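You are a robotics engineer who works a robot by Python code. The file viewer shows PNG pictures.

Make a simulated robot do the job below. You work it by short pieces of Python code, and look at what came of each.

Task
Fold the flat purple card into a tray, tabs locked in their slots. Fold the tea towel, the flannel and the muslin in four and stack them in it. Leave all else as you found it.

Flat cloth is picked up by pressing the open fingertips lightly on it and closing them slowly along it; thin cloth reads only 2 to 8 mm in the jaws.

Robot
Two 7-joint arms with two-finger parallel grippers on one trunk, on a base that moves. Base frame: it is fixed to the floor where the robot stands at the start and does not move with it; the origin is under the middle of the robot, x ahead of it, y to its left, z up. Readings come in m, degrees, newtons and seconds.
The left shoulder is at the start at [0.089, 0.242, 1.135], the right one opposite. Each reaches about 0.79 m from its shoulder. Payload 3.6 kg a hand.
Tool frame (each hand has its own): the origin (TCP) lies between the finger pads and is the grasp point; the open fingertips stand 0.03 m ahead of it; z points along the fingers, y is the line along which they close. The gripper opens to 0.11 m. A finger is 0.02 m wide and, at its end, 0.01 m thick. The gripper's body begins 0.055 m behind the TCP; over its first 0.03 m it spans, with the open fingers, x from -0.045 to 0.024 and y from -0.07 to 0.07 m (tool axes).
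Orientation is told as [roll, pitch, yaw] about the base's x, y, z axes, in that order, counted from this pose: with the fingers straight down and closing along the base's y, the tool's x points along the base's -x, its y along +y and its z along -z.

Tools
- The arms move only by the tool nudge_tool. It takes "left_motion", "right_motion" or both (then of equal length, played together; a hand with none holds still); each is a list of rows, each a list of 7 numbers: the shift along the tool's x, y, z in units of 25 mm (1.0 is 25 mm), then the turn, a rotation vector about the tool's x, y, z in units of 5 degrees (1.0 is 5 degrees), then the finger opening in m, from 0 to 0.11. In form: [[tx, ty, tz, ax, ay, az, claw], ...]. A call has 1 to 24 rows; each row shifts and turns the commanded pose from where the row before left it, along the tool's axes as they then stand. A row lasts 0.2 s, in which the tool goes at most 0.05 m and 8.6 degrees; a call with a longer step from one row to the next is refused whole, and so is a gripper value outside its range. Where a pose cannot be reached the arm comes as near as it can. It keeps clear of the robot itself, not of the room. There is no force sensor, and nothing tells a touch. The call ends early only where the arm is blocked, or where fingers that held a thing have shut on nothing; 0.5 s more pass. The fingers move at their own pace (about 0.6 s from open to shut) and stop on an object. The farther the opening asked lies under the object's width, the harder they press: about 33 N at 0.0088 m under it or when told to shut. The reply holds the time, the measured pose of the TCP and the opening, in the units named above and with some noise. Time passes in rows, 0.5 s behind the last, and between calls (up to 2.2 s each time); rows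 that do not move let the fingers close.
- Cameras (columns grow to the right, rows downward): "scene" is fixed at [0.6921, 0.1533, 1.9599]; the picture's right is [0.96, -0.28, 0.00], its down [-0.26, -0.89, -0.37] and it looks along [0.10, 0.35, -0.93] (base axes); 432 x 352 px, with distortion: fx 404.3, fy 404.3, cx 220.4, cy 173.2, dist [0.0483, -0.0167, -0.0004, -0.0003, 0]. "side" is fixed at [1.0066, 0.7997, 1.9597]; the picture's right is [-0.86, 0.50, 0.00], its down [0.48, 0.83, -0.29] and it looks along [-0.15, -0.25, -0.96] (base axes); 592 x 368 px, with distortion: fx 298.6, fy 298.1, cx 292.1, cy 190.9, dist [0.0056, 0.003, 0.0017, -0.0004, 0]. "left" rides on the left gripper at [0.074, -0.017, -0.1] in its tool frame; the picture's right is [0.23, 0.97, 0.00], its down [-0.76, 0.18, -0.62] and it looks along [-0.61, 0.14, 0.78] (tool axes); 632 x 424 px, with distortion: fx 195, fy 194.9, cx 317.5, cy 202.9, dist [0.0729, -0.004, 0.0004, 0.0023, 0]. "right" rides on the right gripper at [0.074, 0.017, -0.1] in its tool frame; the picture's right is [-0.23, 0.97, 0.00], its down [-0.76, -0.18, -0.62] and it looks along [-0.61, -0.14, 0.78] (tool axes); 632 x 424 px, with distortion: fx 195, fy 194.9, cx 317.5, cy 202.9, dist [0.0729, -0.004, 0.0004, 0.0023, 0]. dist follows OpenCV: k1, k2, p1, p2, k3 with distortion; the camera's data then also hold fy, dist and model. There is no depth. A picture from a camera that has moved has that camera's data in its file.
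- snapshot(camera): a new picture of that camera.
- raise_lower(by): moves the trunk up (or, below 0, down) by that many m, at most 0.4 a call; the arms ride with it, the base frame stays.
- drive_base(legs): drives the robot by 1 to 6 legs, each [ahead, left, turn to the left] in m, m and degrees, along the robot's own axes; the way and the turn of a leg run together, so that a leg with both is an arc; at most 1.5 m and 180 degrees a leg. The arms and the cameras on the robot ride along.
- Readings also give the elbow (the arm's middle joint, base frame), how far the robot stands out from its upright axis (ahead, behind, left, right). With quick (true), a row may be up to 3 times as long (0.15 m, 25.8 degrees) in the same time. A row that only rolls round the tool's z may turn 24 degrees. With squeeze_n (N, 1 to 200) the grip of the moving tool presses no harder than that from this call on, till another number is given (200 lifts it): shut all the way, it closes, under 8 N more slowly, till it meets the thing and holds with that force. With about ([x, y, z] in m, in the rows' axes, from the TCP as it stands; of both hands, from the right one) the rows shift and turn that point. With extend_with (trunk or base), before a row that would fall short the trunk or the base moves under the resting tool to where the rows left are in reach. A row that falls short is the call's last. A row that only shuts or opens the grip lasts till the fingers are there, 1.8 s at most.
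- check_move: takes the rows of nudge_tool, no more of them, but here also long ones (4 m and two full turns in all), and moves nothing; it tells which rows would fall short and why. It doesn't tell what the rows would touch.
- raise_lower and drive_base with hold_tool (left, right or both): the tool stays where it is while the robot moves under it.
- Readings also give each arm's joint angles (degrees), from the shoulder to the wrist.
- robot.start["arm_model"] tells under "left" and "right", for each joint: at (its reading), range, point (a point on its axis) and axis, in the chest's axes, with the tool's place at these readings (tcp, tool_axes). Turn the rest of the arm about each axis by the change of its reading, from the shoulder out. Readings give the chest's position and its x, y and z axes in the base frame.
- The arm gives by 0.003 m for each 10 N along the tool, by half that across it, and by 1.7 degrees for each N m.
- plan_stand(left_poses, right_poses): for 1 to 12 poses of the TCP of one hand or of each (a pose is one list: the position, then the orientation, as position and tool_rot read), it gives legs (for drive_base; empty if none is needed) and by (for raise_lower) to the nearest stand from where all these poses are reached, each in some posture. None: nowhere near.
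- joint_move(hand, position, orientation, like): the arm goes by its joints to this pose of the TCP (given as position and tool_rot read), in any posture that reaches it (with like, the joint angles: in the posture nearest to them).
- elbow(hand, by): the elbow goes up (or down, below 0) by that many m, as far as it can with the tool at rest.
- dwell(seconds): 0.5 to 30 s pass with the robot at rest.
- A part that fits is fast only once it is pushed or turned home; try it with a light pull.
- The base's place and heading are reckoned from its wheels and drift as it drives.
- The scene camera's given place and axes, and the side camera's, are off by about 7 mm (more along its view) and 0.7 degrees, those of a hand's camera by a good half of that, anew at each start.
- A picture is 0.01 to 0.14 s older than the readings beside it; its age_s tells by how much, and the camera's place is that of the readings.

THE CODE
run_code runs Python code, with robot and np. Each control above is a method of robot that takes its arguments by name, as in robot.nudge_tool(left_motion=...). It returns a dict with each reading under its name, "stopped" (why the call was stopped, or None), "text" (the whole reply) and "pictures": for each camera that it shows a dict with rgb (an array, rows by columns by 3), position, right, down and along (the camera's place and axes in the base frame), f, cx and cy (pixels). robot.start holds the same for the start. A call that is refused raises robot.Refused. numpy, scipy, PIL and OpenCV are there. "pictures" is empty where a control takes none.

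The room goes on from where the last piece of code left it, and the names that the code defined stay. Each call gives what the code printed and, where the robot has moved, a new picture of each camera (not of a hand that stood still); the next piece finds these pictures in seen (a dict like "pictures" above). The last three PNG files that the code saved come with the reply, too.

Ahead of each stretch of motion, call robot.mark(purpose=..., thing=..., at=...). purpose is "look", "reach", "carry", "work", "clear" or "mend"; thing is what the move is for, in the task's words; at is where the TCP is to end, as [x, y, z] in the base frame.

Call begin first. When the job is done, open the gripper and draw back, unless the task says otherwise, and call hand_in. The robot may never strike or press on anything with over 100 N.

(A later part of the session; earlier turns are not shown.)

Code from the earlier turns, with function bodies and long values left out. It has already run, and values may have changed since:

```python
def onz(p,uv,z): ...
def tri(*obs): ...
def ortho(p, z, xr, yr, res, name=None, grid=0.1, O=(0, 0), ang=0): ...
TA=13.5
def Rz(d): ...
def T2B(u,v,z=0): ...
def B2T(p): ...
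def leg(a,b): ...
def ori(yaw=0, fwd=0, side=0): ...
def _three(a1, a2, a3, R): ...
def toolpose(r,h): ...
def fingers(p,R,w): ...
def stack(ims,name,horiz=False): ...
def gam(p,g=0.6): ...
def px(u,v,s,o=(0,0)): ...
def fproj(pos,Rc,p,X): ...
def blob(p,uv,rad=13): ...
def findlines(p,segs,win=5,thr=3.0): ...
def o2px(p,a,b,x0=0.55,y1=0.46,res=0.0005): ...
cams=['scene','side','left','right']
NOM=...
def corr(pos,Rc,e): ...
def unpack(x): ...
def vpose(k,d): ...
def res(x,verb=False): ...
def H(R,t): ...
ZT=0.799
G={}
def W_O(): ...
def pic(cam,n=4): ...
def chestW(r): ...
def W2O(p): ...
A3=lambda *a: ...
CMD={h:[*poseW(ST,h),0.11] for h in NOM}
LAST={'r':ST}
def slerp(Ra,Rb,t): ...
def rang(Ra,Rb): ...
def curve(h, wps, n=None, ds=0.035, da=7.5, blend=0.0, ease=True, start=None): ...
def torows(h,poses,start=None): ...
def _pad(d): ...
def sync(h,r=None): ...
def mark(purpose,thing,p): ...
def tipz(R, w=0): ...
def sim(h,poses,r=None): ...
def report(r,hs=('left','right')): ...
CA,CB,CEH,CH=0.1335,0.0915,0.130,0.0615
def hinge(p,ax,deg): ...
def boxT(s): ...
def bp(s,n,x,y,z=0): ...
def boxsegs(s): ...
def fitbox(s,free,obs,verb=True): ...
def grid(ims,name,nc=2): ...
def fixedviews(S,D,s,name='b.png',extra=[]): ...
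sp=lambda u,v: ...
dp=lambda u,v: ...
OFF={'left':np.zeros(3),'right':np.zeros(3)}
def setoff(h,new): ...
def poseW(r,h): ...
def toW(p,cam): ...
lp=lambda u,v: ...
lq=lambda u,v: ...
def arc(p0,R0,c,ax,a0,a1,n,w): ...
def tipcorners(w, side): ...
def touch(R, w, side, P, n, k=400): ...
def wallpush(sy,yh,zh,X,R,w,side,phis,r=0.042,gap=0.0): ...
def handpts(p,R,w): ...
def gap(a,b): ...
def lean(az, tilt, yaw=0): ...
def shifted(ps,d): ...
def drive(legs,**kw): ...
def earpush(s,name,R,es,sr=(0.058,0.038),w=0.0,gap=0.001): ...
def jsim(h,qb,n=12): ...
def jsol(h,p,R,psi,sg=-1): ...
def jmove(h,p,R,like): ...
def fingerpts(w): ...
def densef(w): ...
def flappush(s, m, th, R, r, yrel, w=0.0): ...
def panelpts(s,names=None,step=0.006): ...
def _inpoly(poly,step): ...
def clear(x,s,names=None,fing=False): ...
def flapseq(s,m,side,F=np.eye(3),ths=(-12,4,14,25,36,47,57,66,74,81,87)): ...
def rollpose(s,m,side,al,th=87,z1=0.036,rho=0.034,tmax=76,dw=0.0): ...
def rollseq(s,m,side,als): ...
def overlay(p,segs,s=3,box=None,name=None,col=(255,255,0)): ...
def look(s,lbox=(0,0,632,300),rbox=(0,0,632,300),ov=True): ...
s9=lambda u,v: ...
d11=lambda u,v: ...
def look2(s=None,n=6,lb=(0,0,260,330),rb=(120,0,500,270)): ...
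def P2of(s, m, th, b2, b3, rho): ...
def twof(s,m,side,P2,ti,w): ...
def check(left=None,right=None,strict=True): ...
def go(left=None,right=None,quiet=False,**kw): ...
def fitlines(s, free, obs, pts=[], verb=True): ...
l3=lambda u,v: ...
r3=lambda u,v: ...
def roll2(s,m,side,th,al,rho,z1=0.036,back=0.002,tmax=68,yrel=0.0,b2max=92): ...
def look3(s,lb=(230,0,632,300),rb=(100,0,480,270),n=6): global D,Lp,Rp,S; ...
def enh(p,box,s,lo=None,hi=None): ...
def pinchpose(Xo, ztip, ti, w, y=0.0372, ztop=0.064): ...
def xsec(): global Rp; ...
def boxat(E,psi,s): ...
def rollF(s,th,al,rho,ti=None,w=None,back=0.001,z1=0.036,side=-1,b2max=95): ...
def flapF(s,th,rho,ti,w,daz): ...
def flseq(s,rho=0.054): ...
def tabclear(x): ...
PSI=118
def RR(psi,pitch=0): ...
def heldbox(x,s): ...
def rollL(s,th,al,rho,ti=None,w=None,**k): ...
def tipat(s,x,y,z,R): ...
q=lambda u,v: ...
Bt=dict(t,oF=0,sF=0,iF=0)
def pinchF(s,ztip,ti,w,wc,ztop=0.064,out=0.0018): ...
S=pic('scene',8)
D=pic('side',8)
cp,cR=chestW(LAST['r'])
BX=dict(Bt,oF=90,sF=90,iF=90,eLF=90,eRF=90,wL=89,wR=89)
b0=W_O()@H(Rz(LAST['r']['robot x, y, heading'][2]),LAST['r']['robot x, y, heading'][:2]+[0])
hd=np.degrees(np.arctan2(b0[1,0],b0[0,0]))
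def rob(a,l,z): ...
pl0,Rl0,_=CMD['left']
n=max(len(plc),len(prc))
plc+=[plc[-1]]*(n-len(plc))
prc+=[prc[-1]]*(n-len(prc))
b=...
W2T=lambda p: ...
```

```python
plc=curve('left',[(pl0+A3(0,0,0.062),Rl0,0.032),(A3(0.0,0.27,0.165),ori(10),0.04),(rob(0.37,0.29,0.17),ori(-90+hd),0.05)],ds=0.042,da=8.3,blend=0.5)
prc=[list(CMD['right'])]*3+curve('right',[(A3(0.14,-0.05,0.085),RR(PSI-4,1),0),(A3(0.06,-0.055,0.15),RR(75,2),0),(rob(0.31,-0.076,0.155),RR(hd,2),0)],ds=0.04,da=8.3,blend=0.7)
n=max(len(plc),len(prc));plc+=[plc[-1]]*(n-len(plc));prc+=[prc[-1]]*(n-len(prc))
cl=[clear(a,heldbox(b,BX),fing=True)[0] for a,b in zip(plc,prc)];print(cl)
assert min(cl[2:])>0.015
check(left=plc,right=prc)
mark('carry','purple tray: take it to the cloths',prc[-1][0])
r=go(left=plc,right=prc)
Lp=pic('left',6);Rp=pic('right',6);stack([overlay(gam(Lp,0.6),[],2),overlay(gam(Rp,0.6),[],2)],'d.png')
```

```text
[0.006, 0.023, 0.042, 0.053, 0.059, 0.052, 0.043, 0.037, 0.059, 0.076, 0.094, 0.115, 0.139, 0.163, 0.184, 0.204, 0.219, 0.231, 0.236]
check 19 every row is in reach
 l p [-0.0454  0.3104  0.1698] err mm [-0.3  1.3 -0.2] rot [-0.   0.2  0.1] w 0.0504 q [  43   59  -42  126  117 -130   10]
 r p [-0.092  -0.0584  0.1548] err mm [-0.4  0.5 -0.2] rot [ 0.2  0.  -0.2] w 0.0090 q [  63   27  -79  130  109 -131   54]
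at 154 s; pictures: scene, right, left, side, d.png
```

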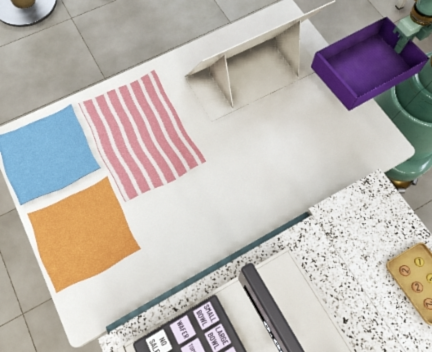

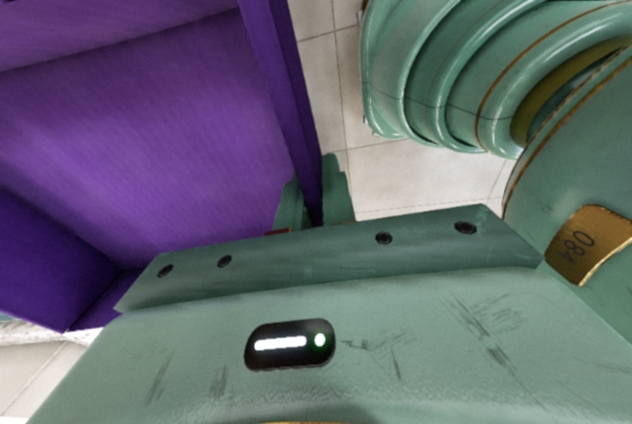

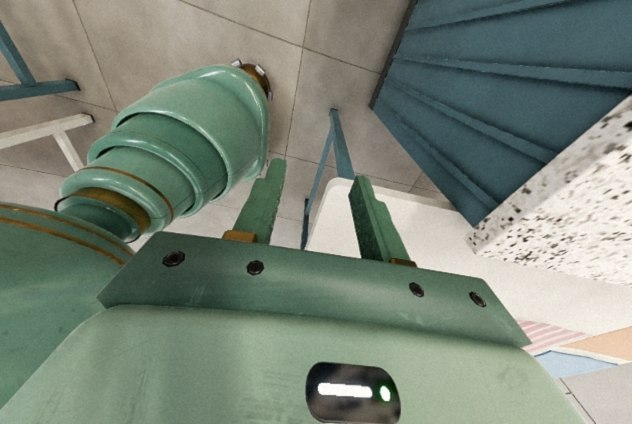

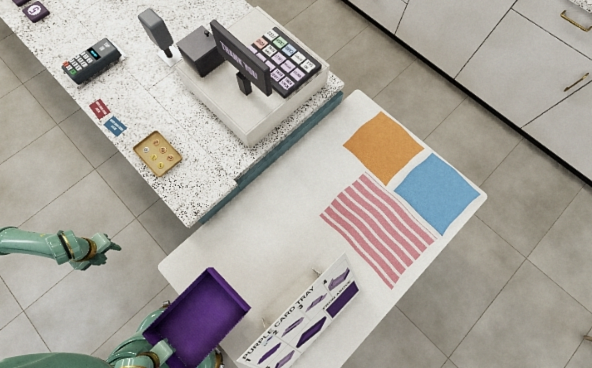

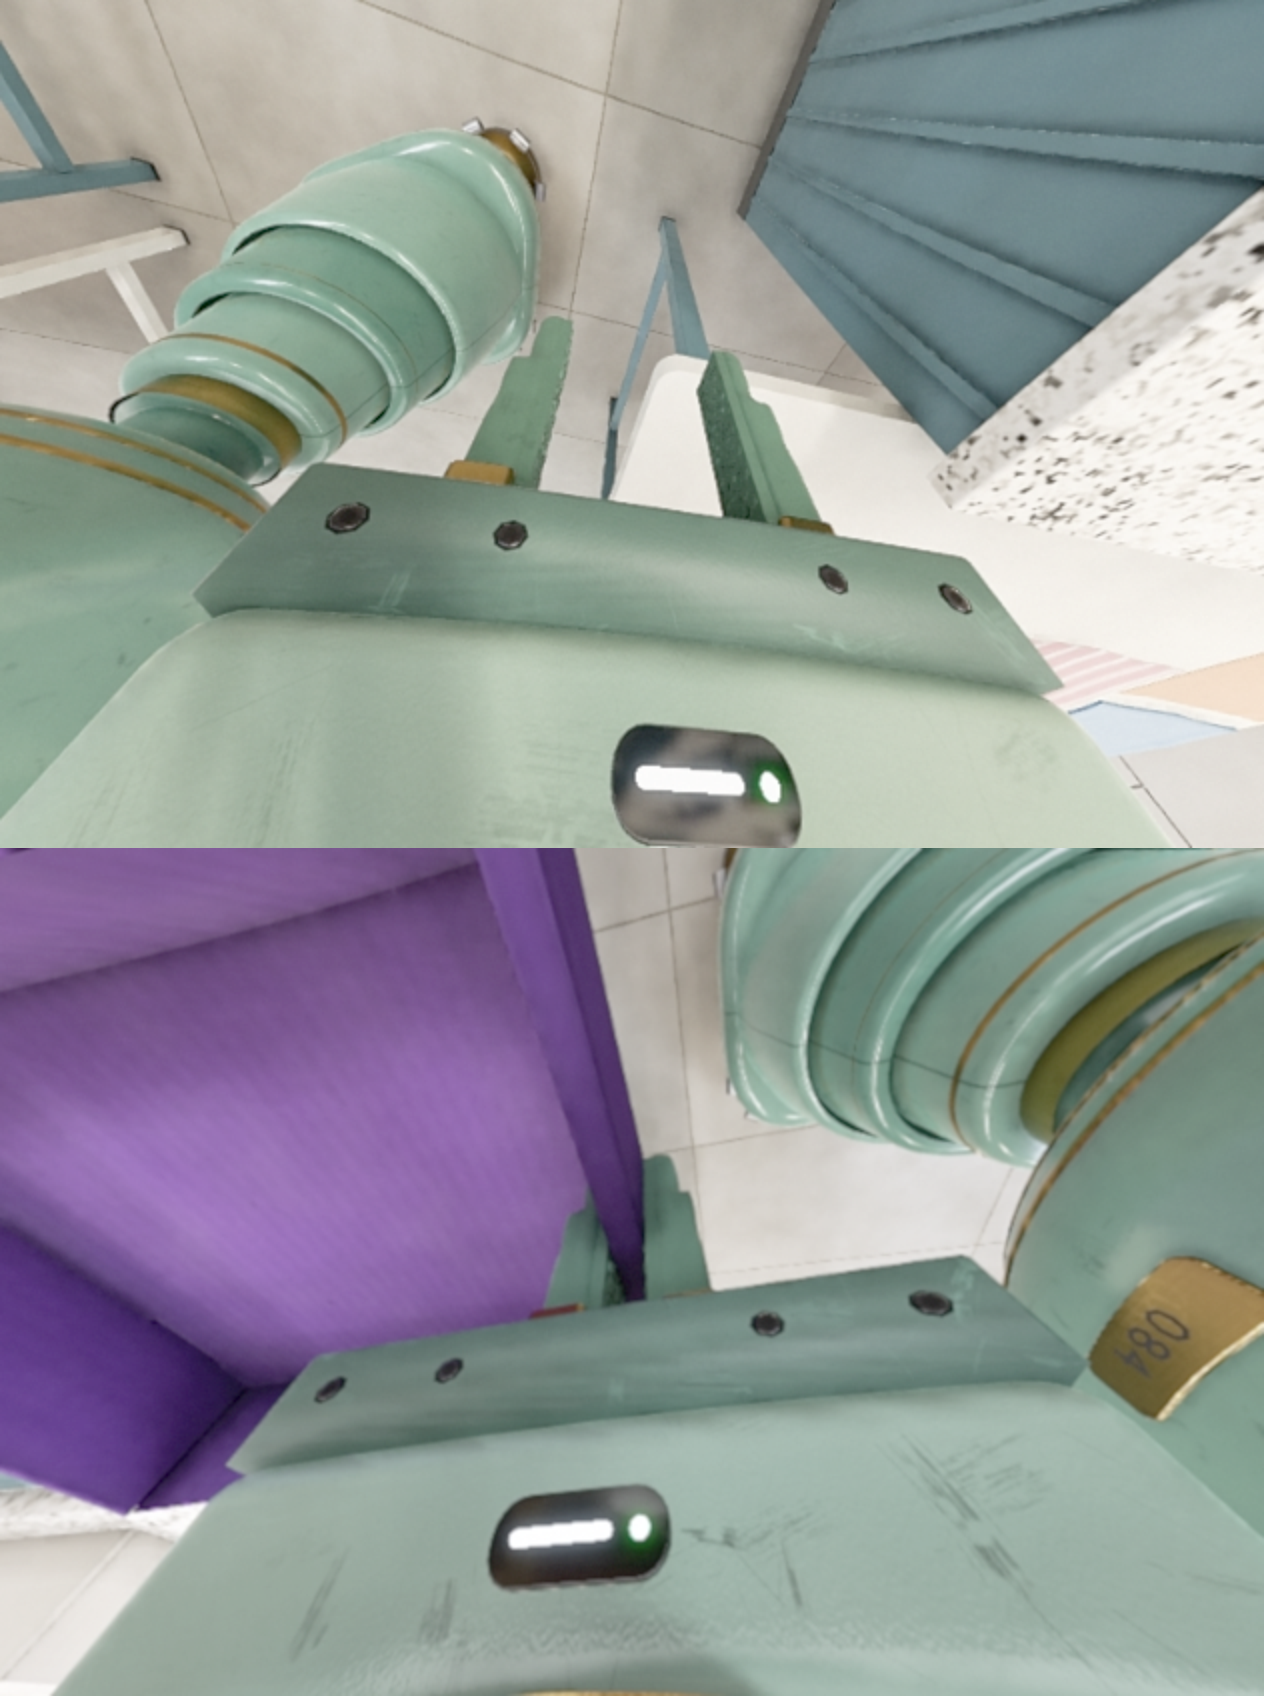

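```python
bi=np.linalg.inv(b0)
for nm,uv,z in[('leg',(668,219),-0.799),('leg2',(615,399),-0.799),('other',(150,168),-0.799),('other2',(180,236),-0.799),('wheel',(545,190),-0.74),('wheelL',(475,123),-0.74),('front',(538,250),-0.68)]:
    P=onz(Lp,A3(*uv)/2,z);print(nm,W2T(P).round(3),'rob',(bi@np.r_[P,1])[:3].round(3))
for nm,a,b in[('sleeve1',(452,348),(803,1035)),('sleeve2',(403,383),(878,1058)),('sleeve3',(335,432),(985,1082))]:
    P,e=tri((Lp,A3(*a)/2),(Rp,(A3(*b)-A3(0,848))/2));print(nm,(bi@np.r_[P,1])[:3].round(3),np.round(e,3))
def simdrive(P0,legs,n=12):
    out=[];M=H(Rz(P0[2]),[P0[0],P0[1],0])
    for a,l,t in legs:
        for i in range(n):
            th=np.radians(t/n);d=A3(a,l)/n
            if abs(th)>1e-9:d=np.array([[np.sin(th),-(1-np.cos(th))],[1-np.cos(th),np.sin(th)]])/th@d
            M=M@H(Rz(t/n),[d[0],d[1],0]);out.append(M)
    return out
P0=(1.5313,0.21,-177.9)
wp=[P0,(1.66,0.33,-176),(1.66,0.80,-160),(1.17,1.24,-95),(0.42,1.20,-90),(0.21,1.07,-90)]
legs=[leg(a,b) for a,b in zip(wp,wp[1:])];print(np.round(legs,3))
def boxd(P,lo,hi):d=np.maximum(A3(lo)-P,P-A3(hi));return (np.linalg.norm(np.clip(d,0,None),axis=1)+np.minimum(d.max(1),0)).min()
tray=np.array([(x,y) for x in np.linspace(0.30,0.58,8) for y in(-0.17,0.02)]+[(0.58,y) for y in np.linspace(-.17,.02,5)]+[(0.44,0.29),(0.42,0.39)])
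basep=np.array([(x,y) for x in(-.29,.29) for y in np.linspace(-.3,.3,7)]+[(x,y) for y in(-.3,.3) for x in np.linspace(-.29,.29,7)])
for M in simdrive(P0,legs,5):
    T_=tray@M[:2,:2].T+M[:2,3];B_=basep@M[:2,:2].T+M[:2,3]
    print(M[:2,3].round(2),round(np.degrees(np.arctan2(M[1,0],M[0,0]))),'tray-stand %.3f'%boxd(T_,(0.63,0.39),(1.045,0.55)),'base-table %.3f'%boxd(B_,(0.04,0.03),(1.09,0.66)),'max u %.2f v %.2f'%tuple(B_.max(0)))
```

```text
leg [1.048 0.056 0.   ] rob [0.489 0.135 0.   ]
leg2 [1.039 0.644 0.   ] rob [ 0.475 -0.452  0.   ]
other [2.175 0.296 0.   ] rob [-0.647 -0.062  0.   ]
other2 [2.179 0.442 0.   ] rob [-0.656 -0.207  0.   ]
wheel [1.342 0.063 0.059] rob [0.195 0.139 0.059]
wheelL [ 1.491 -0.014  0.059] rob [0.049 0.222 0.059]
front [1.334 0.175 0.119] rob [0.198 0.027 0.119]
sleeve1 [ 0.144 -0.008  0.527] [0.001 0.001]
sleeve2 [ 0.116 -0.002  0.639] [0.008 0.008]
sleeve3 [ 0.091 -0.003  0.74 ] [0.009 0.009]
[[-0.135 -0.113  1.9  ]
 [-0.098 -0.461 16.   ]
 [-0.054 -0.693 65.   ]
 [ 0.073 -0.748  5.   ]
 [ 0.13  -0.21   0.   ]]
[1.56 0.23] -178 tray-stand 0.010 base-table 0.165 max u 1.86 v 0.55
[1.58 0.26] -177 tray-stand -0.010 base-table 0.189 max u 1.89 v 0.57
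[1.61 0.28] -177 tray-stand -0.025 base-table 0.213 max u 1.92 v 0.60
[1.63 0.31] -176 tray-stand 0.000 base-table 0.236 max u 1.94 v 0.62
[1.66 0.33] -176 tray-stand 0.025 base-table 0.260 max u 1.97 v 0.65
[1.67 0.42] -173 tray-stand 0.029 base-table 0.256 max u 2.00 v 0.76
[1.68 0.52] -170 tray-stand 0.038 base-table 0.264 max u 2.02 v 0.87
[1.68 0.61] -166 tray-stand 0.049 base-table 0.269 max u 2.03 v 0.97
[1.67 0.71] -163 tray-stand 0.064 base-table 0.280 max u 2.03 v 1.08
[1.66 0.8 ] -160 tray-stand 0.084 base-table 0.296 max u 2.04 v 1.18
[1.61 0.93] -147 tray-stand 0.099 base-table 0.294 max u 2.01 v 1.34
[1.53 1.04] -134 tray-stand 0.112 base-table 0.293 max u 1.95 v 1.46
[1.42 1.13] -121 tray-stand 0.117 base-table 0.293 max u 1.83 v 1.54
[1.3 1.2] -108 tray-stand 0.121 base-table 0.294 max u 1.68 v 1.57
[1.17 1.24] -95 tray-stand 0.119 base-table 0.296 max u 1.49 v 1.56
[1.02 1.24] -94 tray-stand 0.107 base-table 0.281 max u 1.34 v 1.55
[0.87 1.23] -93 tray-stand 0.102 base-table 0.272 max u 1.18 v 1.54
[0.72 1.22] -92 tray-stand 0.094 base-table 0.264 max u 1.03 v 1.52
[0.57 1.21] -91 tray-stand 0.097 base-table 0.258 max u 0.87 v 1.51
[0.42 1.2 ] -90 tray-stand 0.202 base-table 0.250 max u 0.72 v 1.49
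[0.38 1.17] -90 tray-stand 0.184 base-table 0.224 max u 0.68 v 1.46
[0.34 1.15] -90 tray-stand 0.158 base-table 0.198 max u 0.64 v 1.44
[0.29 1.12] -90 tray-stand 0.140 base-table 0.172 max u 0.59 v 1.41
[0.25 1.1 ] -90 tray-stand 0.126 base-table 0.146 max u 0.55 v 1.39
[0.21 1.07] -90 tray-stand 0.104 base-table 0.120 max u 0.51 v 1.36
at 154 s; pictures: none, as the robot has not moved
```

```python
wp=[P0,(1.68,0.25,-177),(1.69,0.80,-160),(1.17,1.24,-95),(0.50,1.21,-90),(0.22,1.03,-90)]
legs=[leg(a,b) for a,b in zip(wp,wp[1:])];print(np.round(legs,3))
cl=[]
for M in simdrive(P0,legs,6):
    T_=tray@M[:2,:2].T+M[:2,3];cl.append(round(boxd(T_,(0.63,0.39),(1.045,0.55)),3))
print(cl)
M=simdrive(P0,legs,6)[-1];g=(M@[0.31,-0.076,0,1])[:2];pW=(np.linalg.inv(G['T_W'])@np.r_[T2B(g[0],g[1],ZT+0.155),1])[:3]
mark('carry','purple tray: take it to the cloths',pW)
r=drive(legs);print(r['text'][:300])
```

```text
[[-0.15  -0.033  0.9  ]
 [-0.12  -0.539 17.   ]
 [-0.034 -0.718 65.   ]
 [ 0.059 -0.668  5.   ]
 [ 0.18  -0.28   0.   ]]
[np.float64(0.024), np.float64(0.02), np.float64(0.016), np.float64(0.011), np.float64(0.023), np.float64(0.047), np.float64(0.054), np.float64(0.057), np.float64(0.064), np.float64(0.079), np.float64(0.093), np.float64(0.112), np.float64(0.12), np.float64(0.125), np.float64(0.126), np.float64(0.127), np.float64(0.126), np.float64(0.119), np.float64(0.109), np.float64(0.106), np.float64(0.102), np.float64(0.096), np.float64(0.089), np.float64(0.136), np.float64(0.164), np.float64(0.16), np.float64(0.13), np.float64(0.103), np.float64(0.09), np.float64(0.063)]
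[0.3272, 1.2807, -77.3] None
 l p [ 0.5976 -0.4133  0.1697] err mm [ 3.1  3.  -0.3] rot [-0.2 -0.1 -0.2] w 0.0504 q [  43   59  -42  126  117 -130   11]
 r p [ 0.9659 -0.4722  0.1545] err mm [ 2.8  1.  -0.5] rot [-0.   0.1 -0.4] w 0.0090 q [  62   27  -79  130  109 -131   54]
 !! None {'cut short': 'leg 3'}
time_s: 168.5
left_position: [0.6883, 0.9807, 0.9757]
left_tool_rot: [-0.2, -0.1, -167.5]
left_gripper_width: 0.0504
left_joint angles: [42.9, 59.4, -41.9, 126.2, 117.0, -130.0, 10.7]
left_elbow: [0.854, 1.2109, 1.11]
right_position: [0.3189, 0.9641, 0.9485]
right_tool_rot: [-2.0, -0.1, 12.1]
right_
at 168 s; pictures: scene, right, left, side
```

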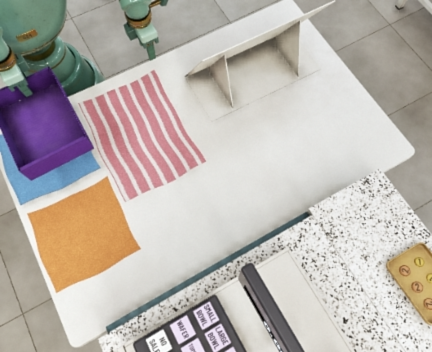

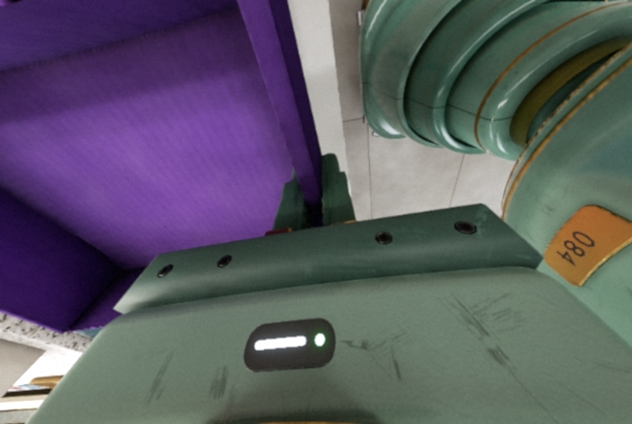

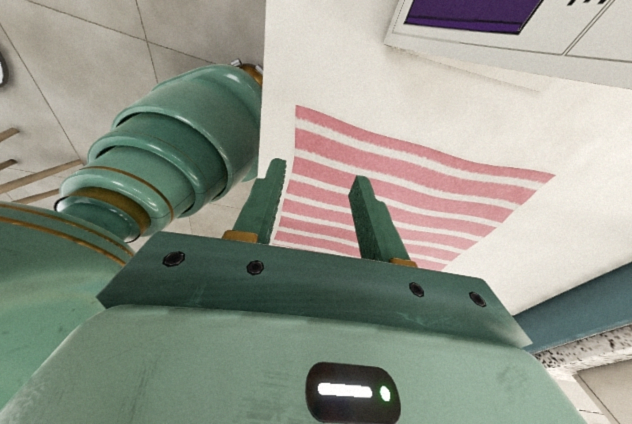

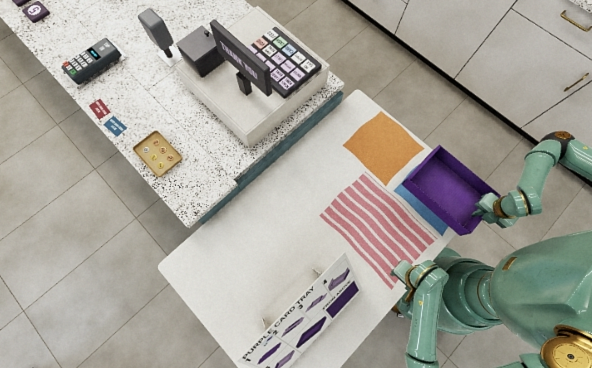

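```python
G['T_W']=H(Rz(TA-90),T2B(0,0.70,ZT))
OFF['left']=A3(0,0,-0.007);OFF['right']=A3(0,0,0.005)
r=robot.snapshot(camera='scene');
for h in NOM:sync(h)
print({h:CMD[h][0].round(3) for h in NOM})
V={c:pic(c,8) for c in cams};S,D,Lp,Rp=V['scene'],V['side'],V['left'],V['right']
TB=heldbox(CMD['right'],BX);edge=[[(0,0.03,0),(0,1.1,0)],[(0.03,0,0),(0.68,0,0)]]
stack([overlay(gam(S,0.8),boxsegs(TB)+edge+fingers(*CMD['left']),4,(0,0,240,300)),overlay(gam(D,0.8),boxsegs(TB)+edge+fingers(*CMD['left']),4,(300,80,540,330))],'b.png',True)
stack([overlay(gam(Lp,0.8),edge,3,(230,0,632,300)),overlay(gam(Rp,0.8),edge+boxsegs(TB),2,(0,0,500,350))],'d.png')
```

```text
{'left': array([0.072, 0.53 , 0.17 ]), 'right': array([0.016, 0.164, 0.154])}
at 168 s; pictures: b.png, d.png
```

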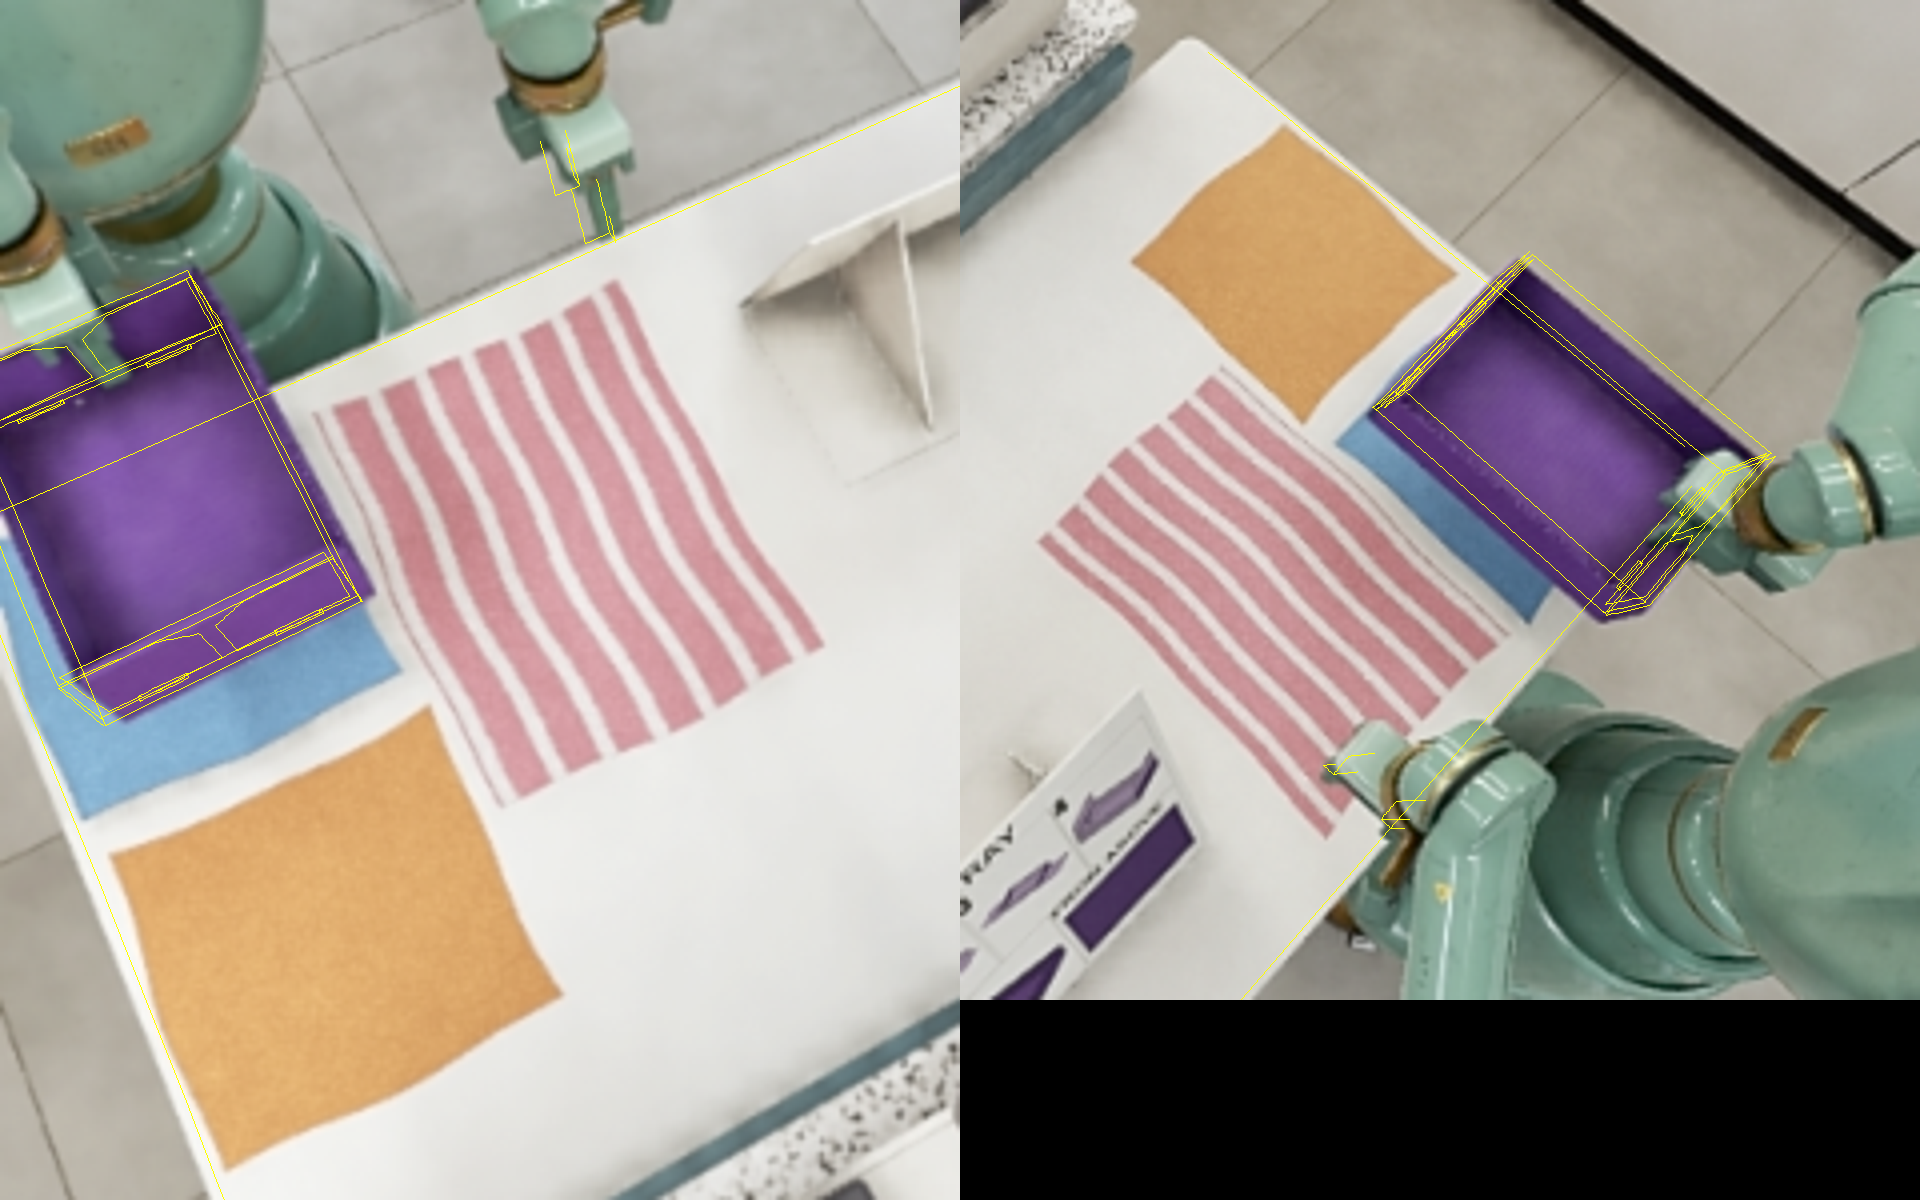

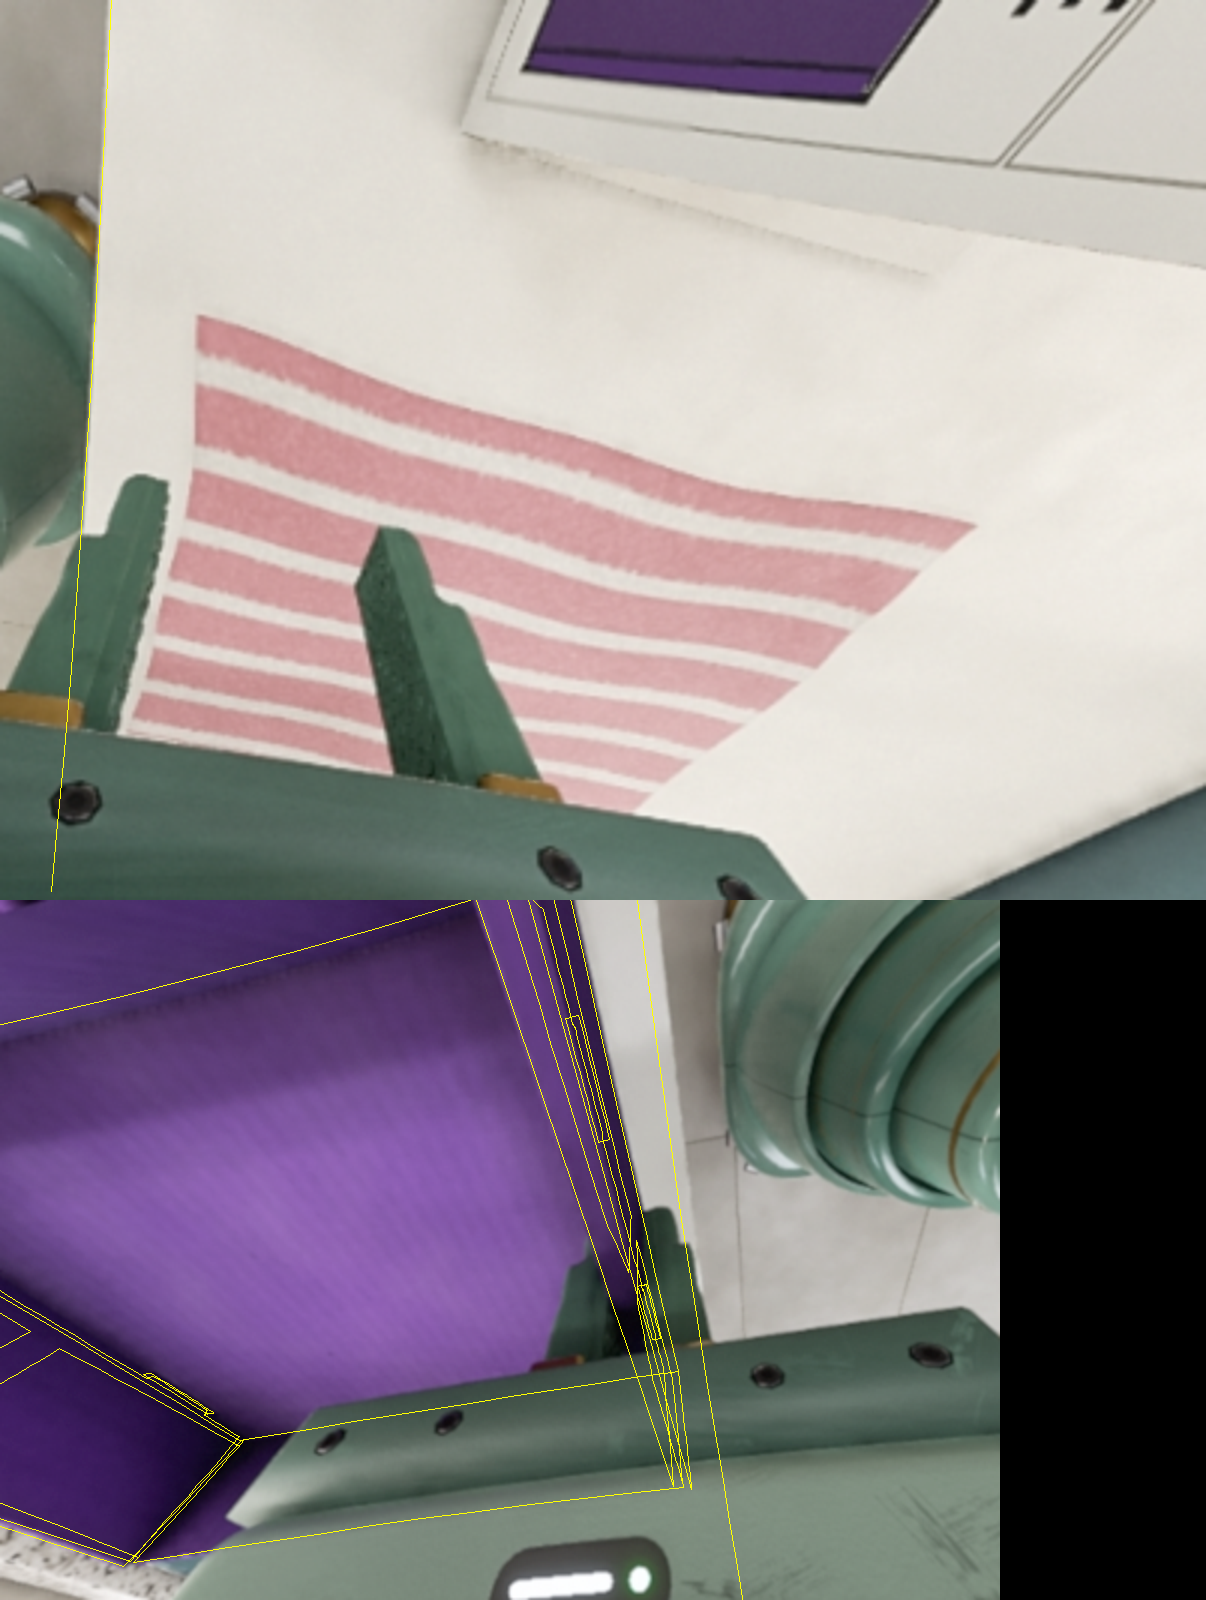

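```python
s4=lambda u,v:A3(u+.5,v+.5)/4-.5; d4=lambda u,v:A3(u-960+.5,v+.5)/4-.5+A3(300,80); l3=lambda u,v:A3(u+.5,v+.5)/3-.5+A3(230,0)
for nm,a,b,c in[('NL',(617,279),(1328,839),(198,315)),('FL',(826,646),(1038,541),(977,525)),('NR',(313,412),(1509,631),None),('FR',(499,807),(1222,367),None),('or1',(431,705),(1304,424),None),('or2',(564,995),(1131,262),None),('or3',(226,1171),(1285,125),None),('or4',(108,853),(1458,273),None)]:
    P,e=tri((S,s4(*a)),(D,d4(*b)));print(nm,P.round(4),np.round(e,4),'S',onz(S,s4(*a),0.002)[:2].round(4),'D',onz(D,d4(*b),0.002)[:2].round(4),'L',onz(Lp,l3(*c),0.002)[:2].round(4) if c else '')
for nm,a,b,qq in[('trayFLbot',(376,596),(1378,413),('base',CA,CB,0)),('trayNLtop',(197,265),(1645,614),('wL',-CA,0.153,0)),('trayFRtop',(68,680),(1520,266),('wR',CA,-0.153,0))]:
    P,e=tri((S,s4(*a)),(D,d4(*b)));print(nm,P.round(4),np.round(e,4),bp(TB,*qq).round(4))
def top(p,z=0.002,xr=(-0.03,0.62),yr=(-0.03,0.66),res=0.0008,g=0.05):
    return ortho(p,z,xr,yr,res,None,g)
stack([top(S),top(D)],'b.png',True)
```

```text
NL [ 0.0344  0.5524 -0.0006] [0.0006 0.0006] S [0.0368 0.5523] D [0.0346 0.5525] L [0.0404 0.542 ]
FL [0.4171 0.5447 0.0004] [0.0006 0.0006] S [0.4182 0.5449] D [0.4166 0.5446] L [0.4201 0.5358]
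NR [0.0384 0.2814 0.0072] [0.0003 0.0003] S [0.0344 0.281 ] D [0.0373 0.2793] L 
FR [ 0.4132  0.2728 -0.0017] [0.0008 0.0008] S [0.4142 0.2725] D [0.4133 0.2752] L 
or1 [ 0.3138  0.2607 -0.0004] [0.0005 0.0005] S [0.3153 0.2613] D [0.3135 0.2614] L 
or2 [ 0.5623  0.2543 -0.0019] [0.0007 0.0007] S [0.5638 0.2551] D [0.561  0.2555] L 
or3 [ 0.5582  0.0062 -0.004 ] [0. 0.] S [0.5598 0.0079] D [0.5569 0.0104] L 
or4 [0.3102 0.0148 0.0041] [0.001 0.001] S [0.3084 0.0134] D [0.3107 0.0143] L 
trayFLbot [0.2759 0.265  0.1222] [0.0053 0.0053] [0.2792 0.2585 0.1219]
trayNLtop [0.0081 0.2643 0.174 ] [0.0001 0.0001] [0.0102 0.2566 0.174 ]
trayFRtop [0.2738 0.082  0.1749] [0.0035 0.0035] [0.2789 0.0743 0.183 ]
at 168 s; pictures: b.png
```

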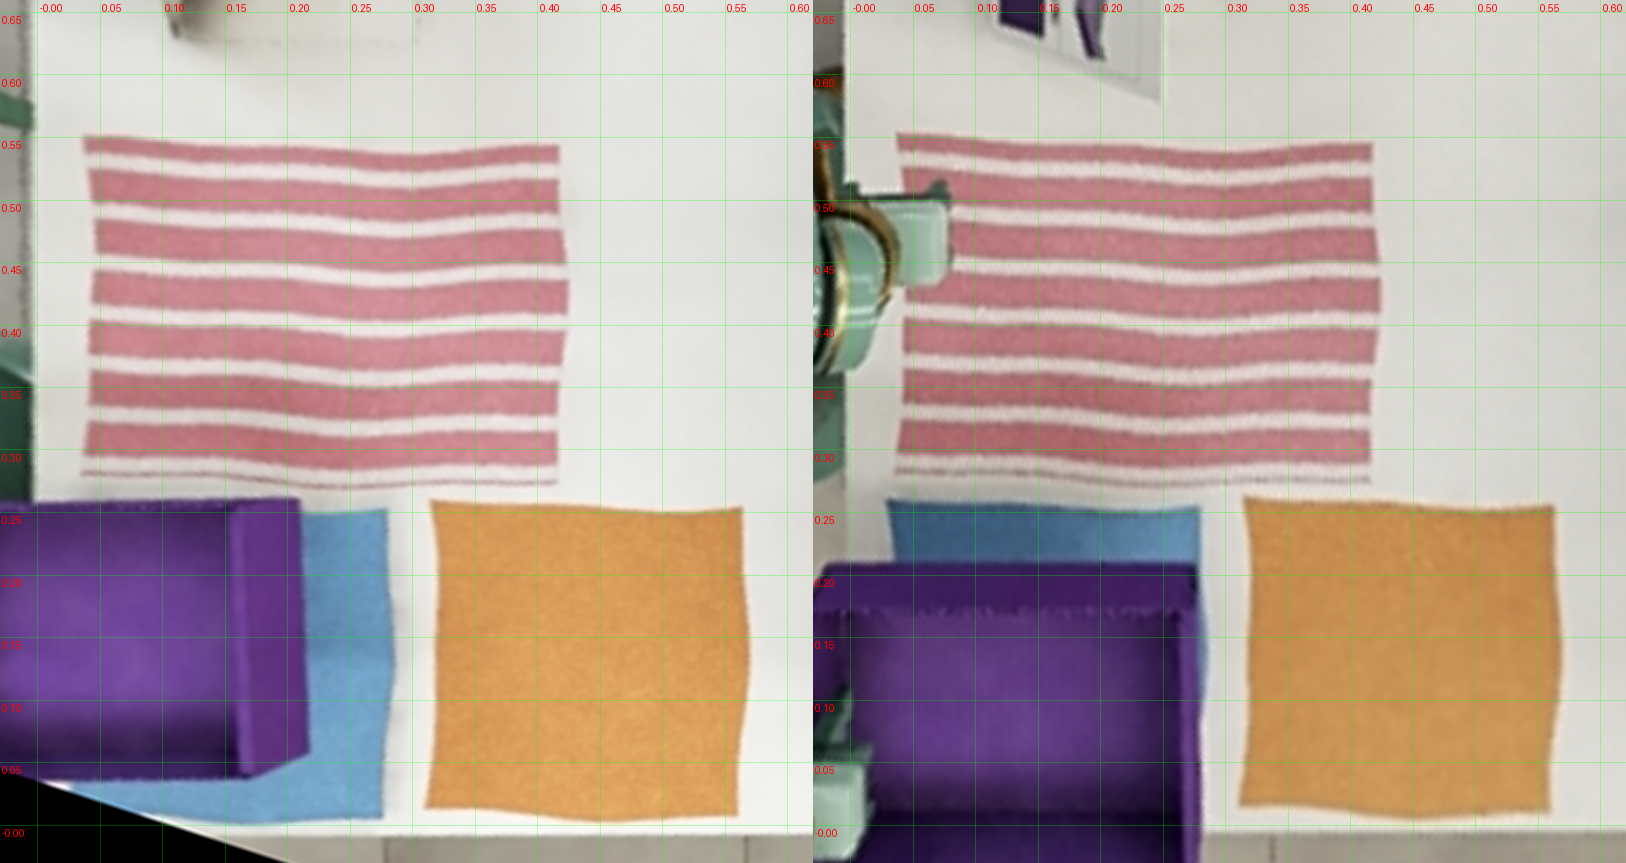

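```python
def shiftO(dx,dy,dth=0,c=(0,0)):
    M=H(np.eye(3),[c[0]+dx,c[1]+dy,0])@H(Rz(dth),[0,0,0])@H(np.eye(3),[-c[0],-c[1],0]);G['T_O']=G['T_W']@M@W_O()
    for h in NOM:CMD[h][0]=M[:3,:3]@(CMD[h][0]-OFF[h])+M[:3,3]+OFF[h];CMD[h][1]=M[:3,:3]@CMD[h][1]
shiftO(-0.004,0.009)
def baseW():b=LAST['r']['robot x, y, heading'];M=W_O()@H(Rz(b[2]),[b[0],b[1],0]);return M[0,3].round(4),M[1,3].round(4),np.degrees(np.arctan2(M[1,0],M[0,0])).round(2)
print(baseW())
mark('carry','purple tray: set it down',A3(0.02,0.157,0.046))
r=robot.raise_lower(by=-0.085);LAST['r']=r
for h in NOM:sync(h)
report(r);print(chestW(r),r['trunk travel left (down, up)'],heldbox(CMD['right'],BX))
```

```text
(np.float64(-0.2972), np.float64(0.244), np.float64(1.3))
 l p [0.0682 0.539  0.0857] err mm [0. 0. 0.] rot [0. 0. 0.] w 0.0504 q [  62   69  -62  132  112 -114    7]
 r p [0.0113 0.1727 0.0702] err mm [0. 0. 0.] rot [0. 0. 0.] w 0.0090 q [  94   25 -106  134  100  -97   51]
(array([-0.2321,  0.2439,  0.3546]), array([[ 0.9838, -0.0186,  0.1782],
       [ 0.0182,  0.9998,  0.0033],
       [-0.1782,  0.0001,  0.984 ]])) [-0.267, 0.496] {'x': np.float64(0.14248840405610178), 'y': np.float64(0.17414951285503405), 'z': np.float64(0.03275430667442864), 'yaw': np.float64(0.5921594348232805), 'wL': 89, 'eLN': 90, 'wR': 89, 'eRN': 90, 'eRF': 90, 'oN': 90, 'sN': 90, 'iN': 90, 'pitch': np.float64(-1.9994456108062617), 'roll': np.float64(0.3036743809523563), 'oF': 90, 'eLF': 90, 'sF': 90, 'iF': 90}
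at 170 s; pictures: scene, right, left, side
```

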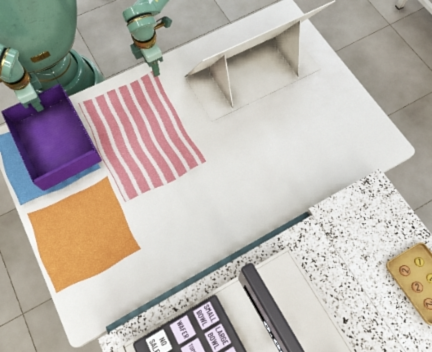

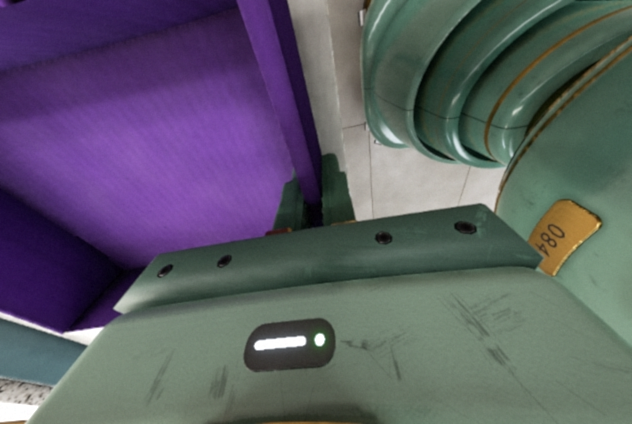

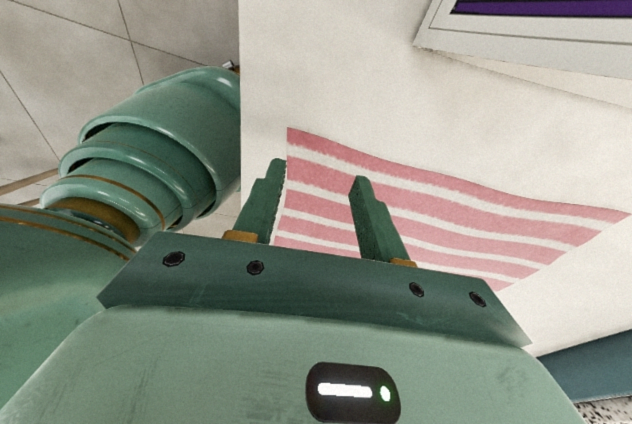

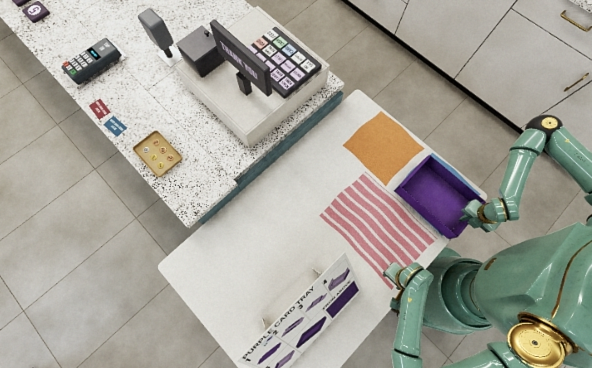

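```python
def tipp(P,R):return A3(P)-R[:,2]*0.03
Rt=RR(0.3,0)
pr=[[A3(0.018,0.158,0.058),RR(0.3,1),0],[A3(0.022,0.152,0.049),Rt,0],[A3(0.022,0.152,0.0435),Rt,0]]
r=go(right=pr)
RLc=ori(-90,0,12);RRc=ori(90,0,6)
PL=A3(0.232,0.533,0);PR=A3(0.232,0.287,0)
g=CMD['right'][0].copy()
pr=[[g,Rt,0.034]]+curve('right',[(g+A3(0,0,0.062),Rt,0.034),(A3(0.12,0.255,0.115),RRc,0.05),(tipp(PR+A3(0,0,0.035),RRc),RRc,0.05)],ds=0.04,blend=0.5,start=[g,Rt,0.034])
pl=curve('left',[(tipp(PL+A3(-0.05,-0.004,0.05),RLc),RLc,0.05),(tipp(PL+A3(0,0,0.035),RLc),RLc,0.05)],n=len(pr),blend=0.5)
TB=heldbox([A3(0.022,0.152,0.043),Rt,0],BX);TB['z']=0.003
def standclear(x):
    P=handpts(*x);a=A3(0.115,0.63,0);b=A3(0.26,0.63,0.28);t=np.clip((P-a)@(b-a)/((b-a)@(b-a)),0,1);return np.linalg.norm(P-a-t[:,None]*(b-a),axis=1).min().round(3)
print([clear(x,TB,fing=True)[0] for x in pr],[standclear(x) for x in pl],standclear([tipp(PL,RLc),RLc,0.05]))
check(left=pl,right=pr)
```

```text
r p [0.0213 0.1538 0.049 ] err mm [-0.7  1.8  5.5] rot [-0.9 -0.7  0.2] w 0.0090 q [  91   29 -108  132   98  -96   46]
[0.011, 0.013, 0.011, 0.012, 0.019, 0.02, 0.017, 0.014, 0.019, 0.026, 0.03] [np.float64(0.081), np.float64(0.067), np.float64(0.054), np.float64(0.041), np.float64(0.032), np.float64(0.027), np.float64(0.03), np.float64(0.036), np.float64(0.031), np.float64(0.034), np.float64(0.031)] 0.03
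check 11 every row is in reach
at 171 s; pictures: scene, right, side
```

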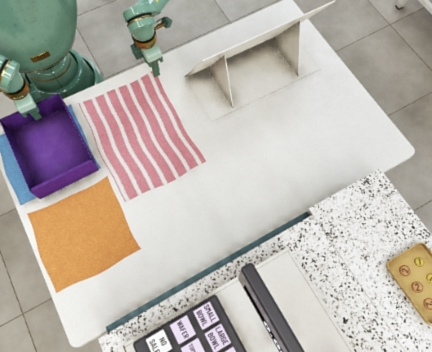

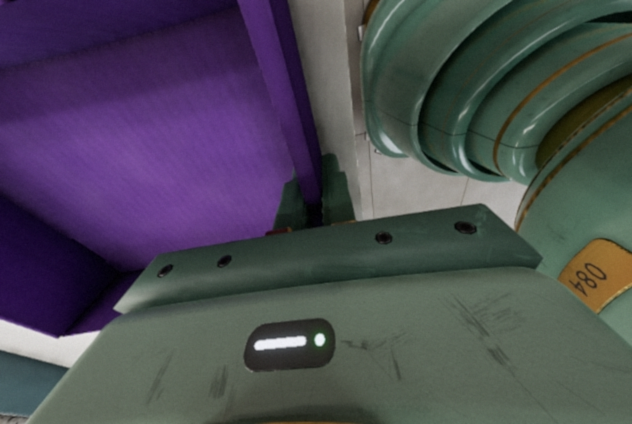

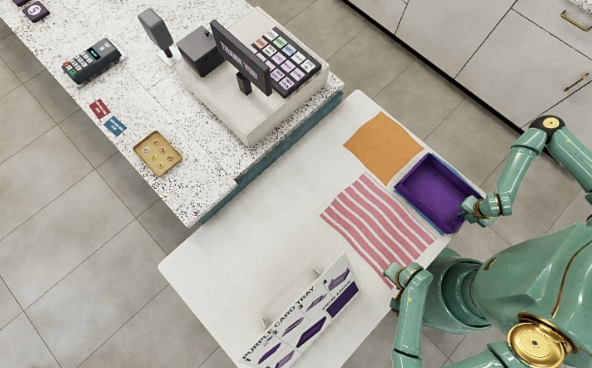

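```python
g=A3(0.022,0.153,0.048);TB['z']=0.007
pr=[[g,Rt,0.034]]+curve('right',[(g+A3(0,0,0.066),Rt,0.034),(A3(0.12,0.26,0.122),RRc,0.05),(tipp(PR+A3(0,0,0.035),RRc),RRc,0.05)],ds=0.04,blend=0.5,start=[g,Rt,0.034])
pl=curve('left',[(tipp(PL+A3(-0.05,-0.012,0.05),RLc),RLc,0.05),(tipp(PL+A3(0,0,0.035),RLc),RLc,0.05)],n=len(pr),blend=0.5)
print([clear(x,TB,fing=True)[0] for x in pr],[standclear(x) for x in pl])
mark('reach','tea towel',pr[-1][0])
r=go(left=pl,right=pr)
def views(n=6):
    global S,D,Lp,Rp
    V={c:pic(c,n) for c in cams};S,D,Lp,Rp=V['scene'],V['side'],V['left'],V['right']
views()
xr=(-0.02,0.46);yr=(0.2,0.6)
grid([ortho(p,0.003,xr,yr,0.0006,None,0.05) for p in(S,D,Lp,Rp)],'b.png')
stack([overlay(gam(Lp,0.8),[],3,(100,0,632,280)),overlay(gam(Rp,0.8),[],3,(0,0,532,280))],'d.png')
```

```text
[0.011, 0.013, 0.012, 0.016, 0.021, 0.022, 0.021, 0.017, 0.021, 0.027, 0.029] [np.float64(0.081), np.float64(0.067), np.float64(0.054), np.float64(0.043), np.float64(0.035), np.float64(0.033), np.float64(0.037), np.float64(0.041), np.float64(0.035), np.float64(0.035), np.float64(0.031)]
 l p [0.2324 0.5264 0.0632] err mm [ 0.4 -0.4 -1.1] rot [-0.2  0.2  0.4] w 0.0504 q [  73   41  -68   92  108 -129    1]
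 r p [0.2321 0.2842 0.0639] err mm [ 0.1  0.3 -0.9] rot [-0.3 -0.1  0.2] w 0.0501 q [ 89   5 -93  71 110 -93   6]
at 174 s; pictures: scene, right, left, side, b.png, d.png
```

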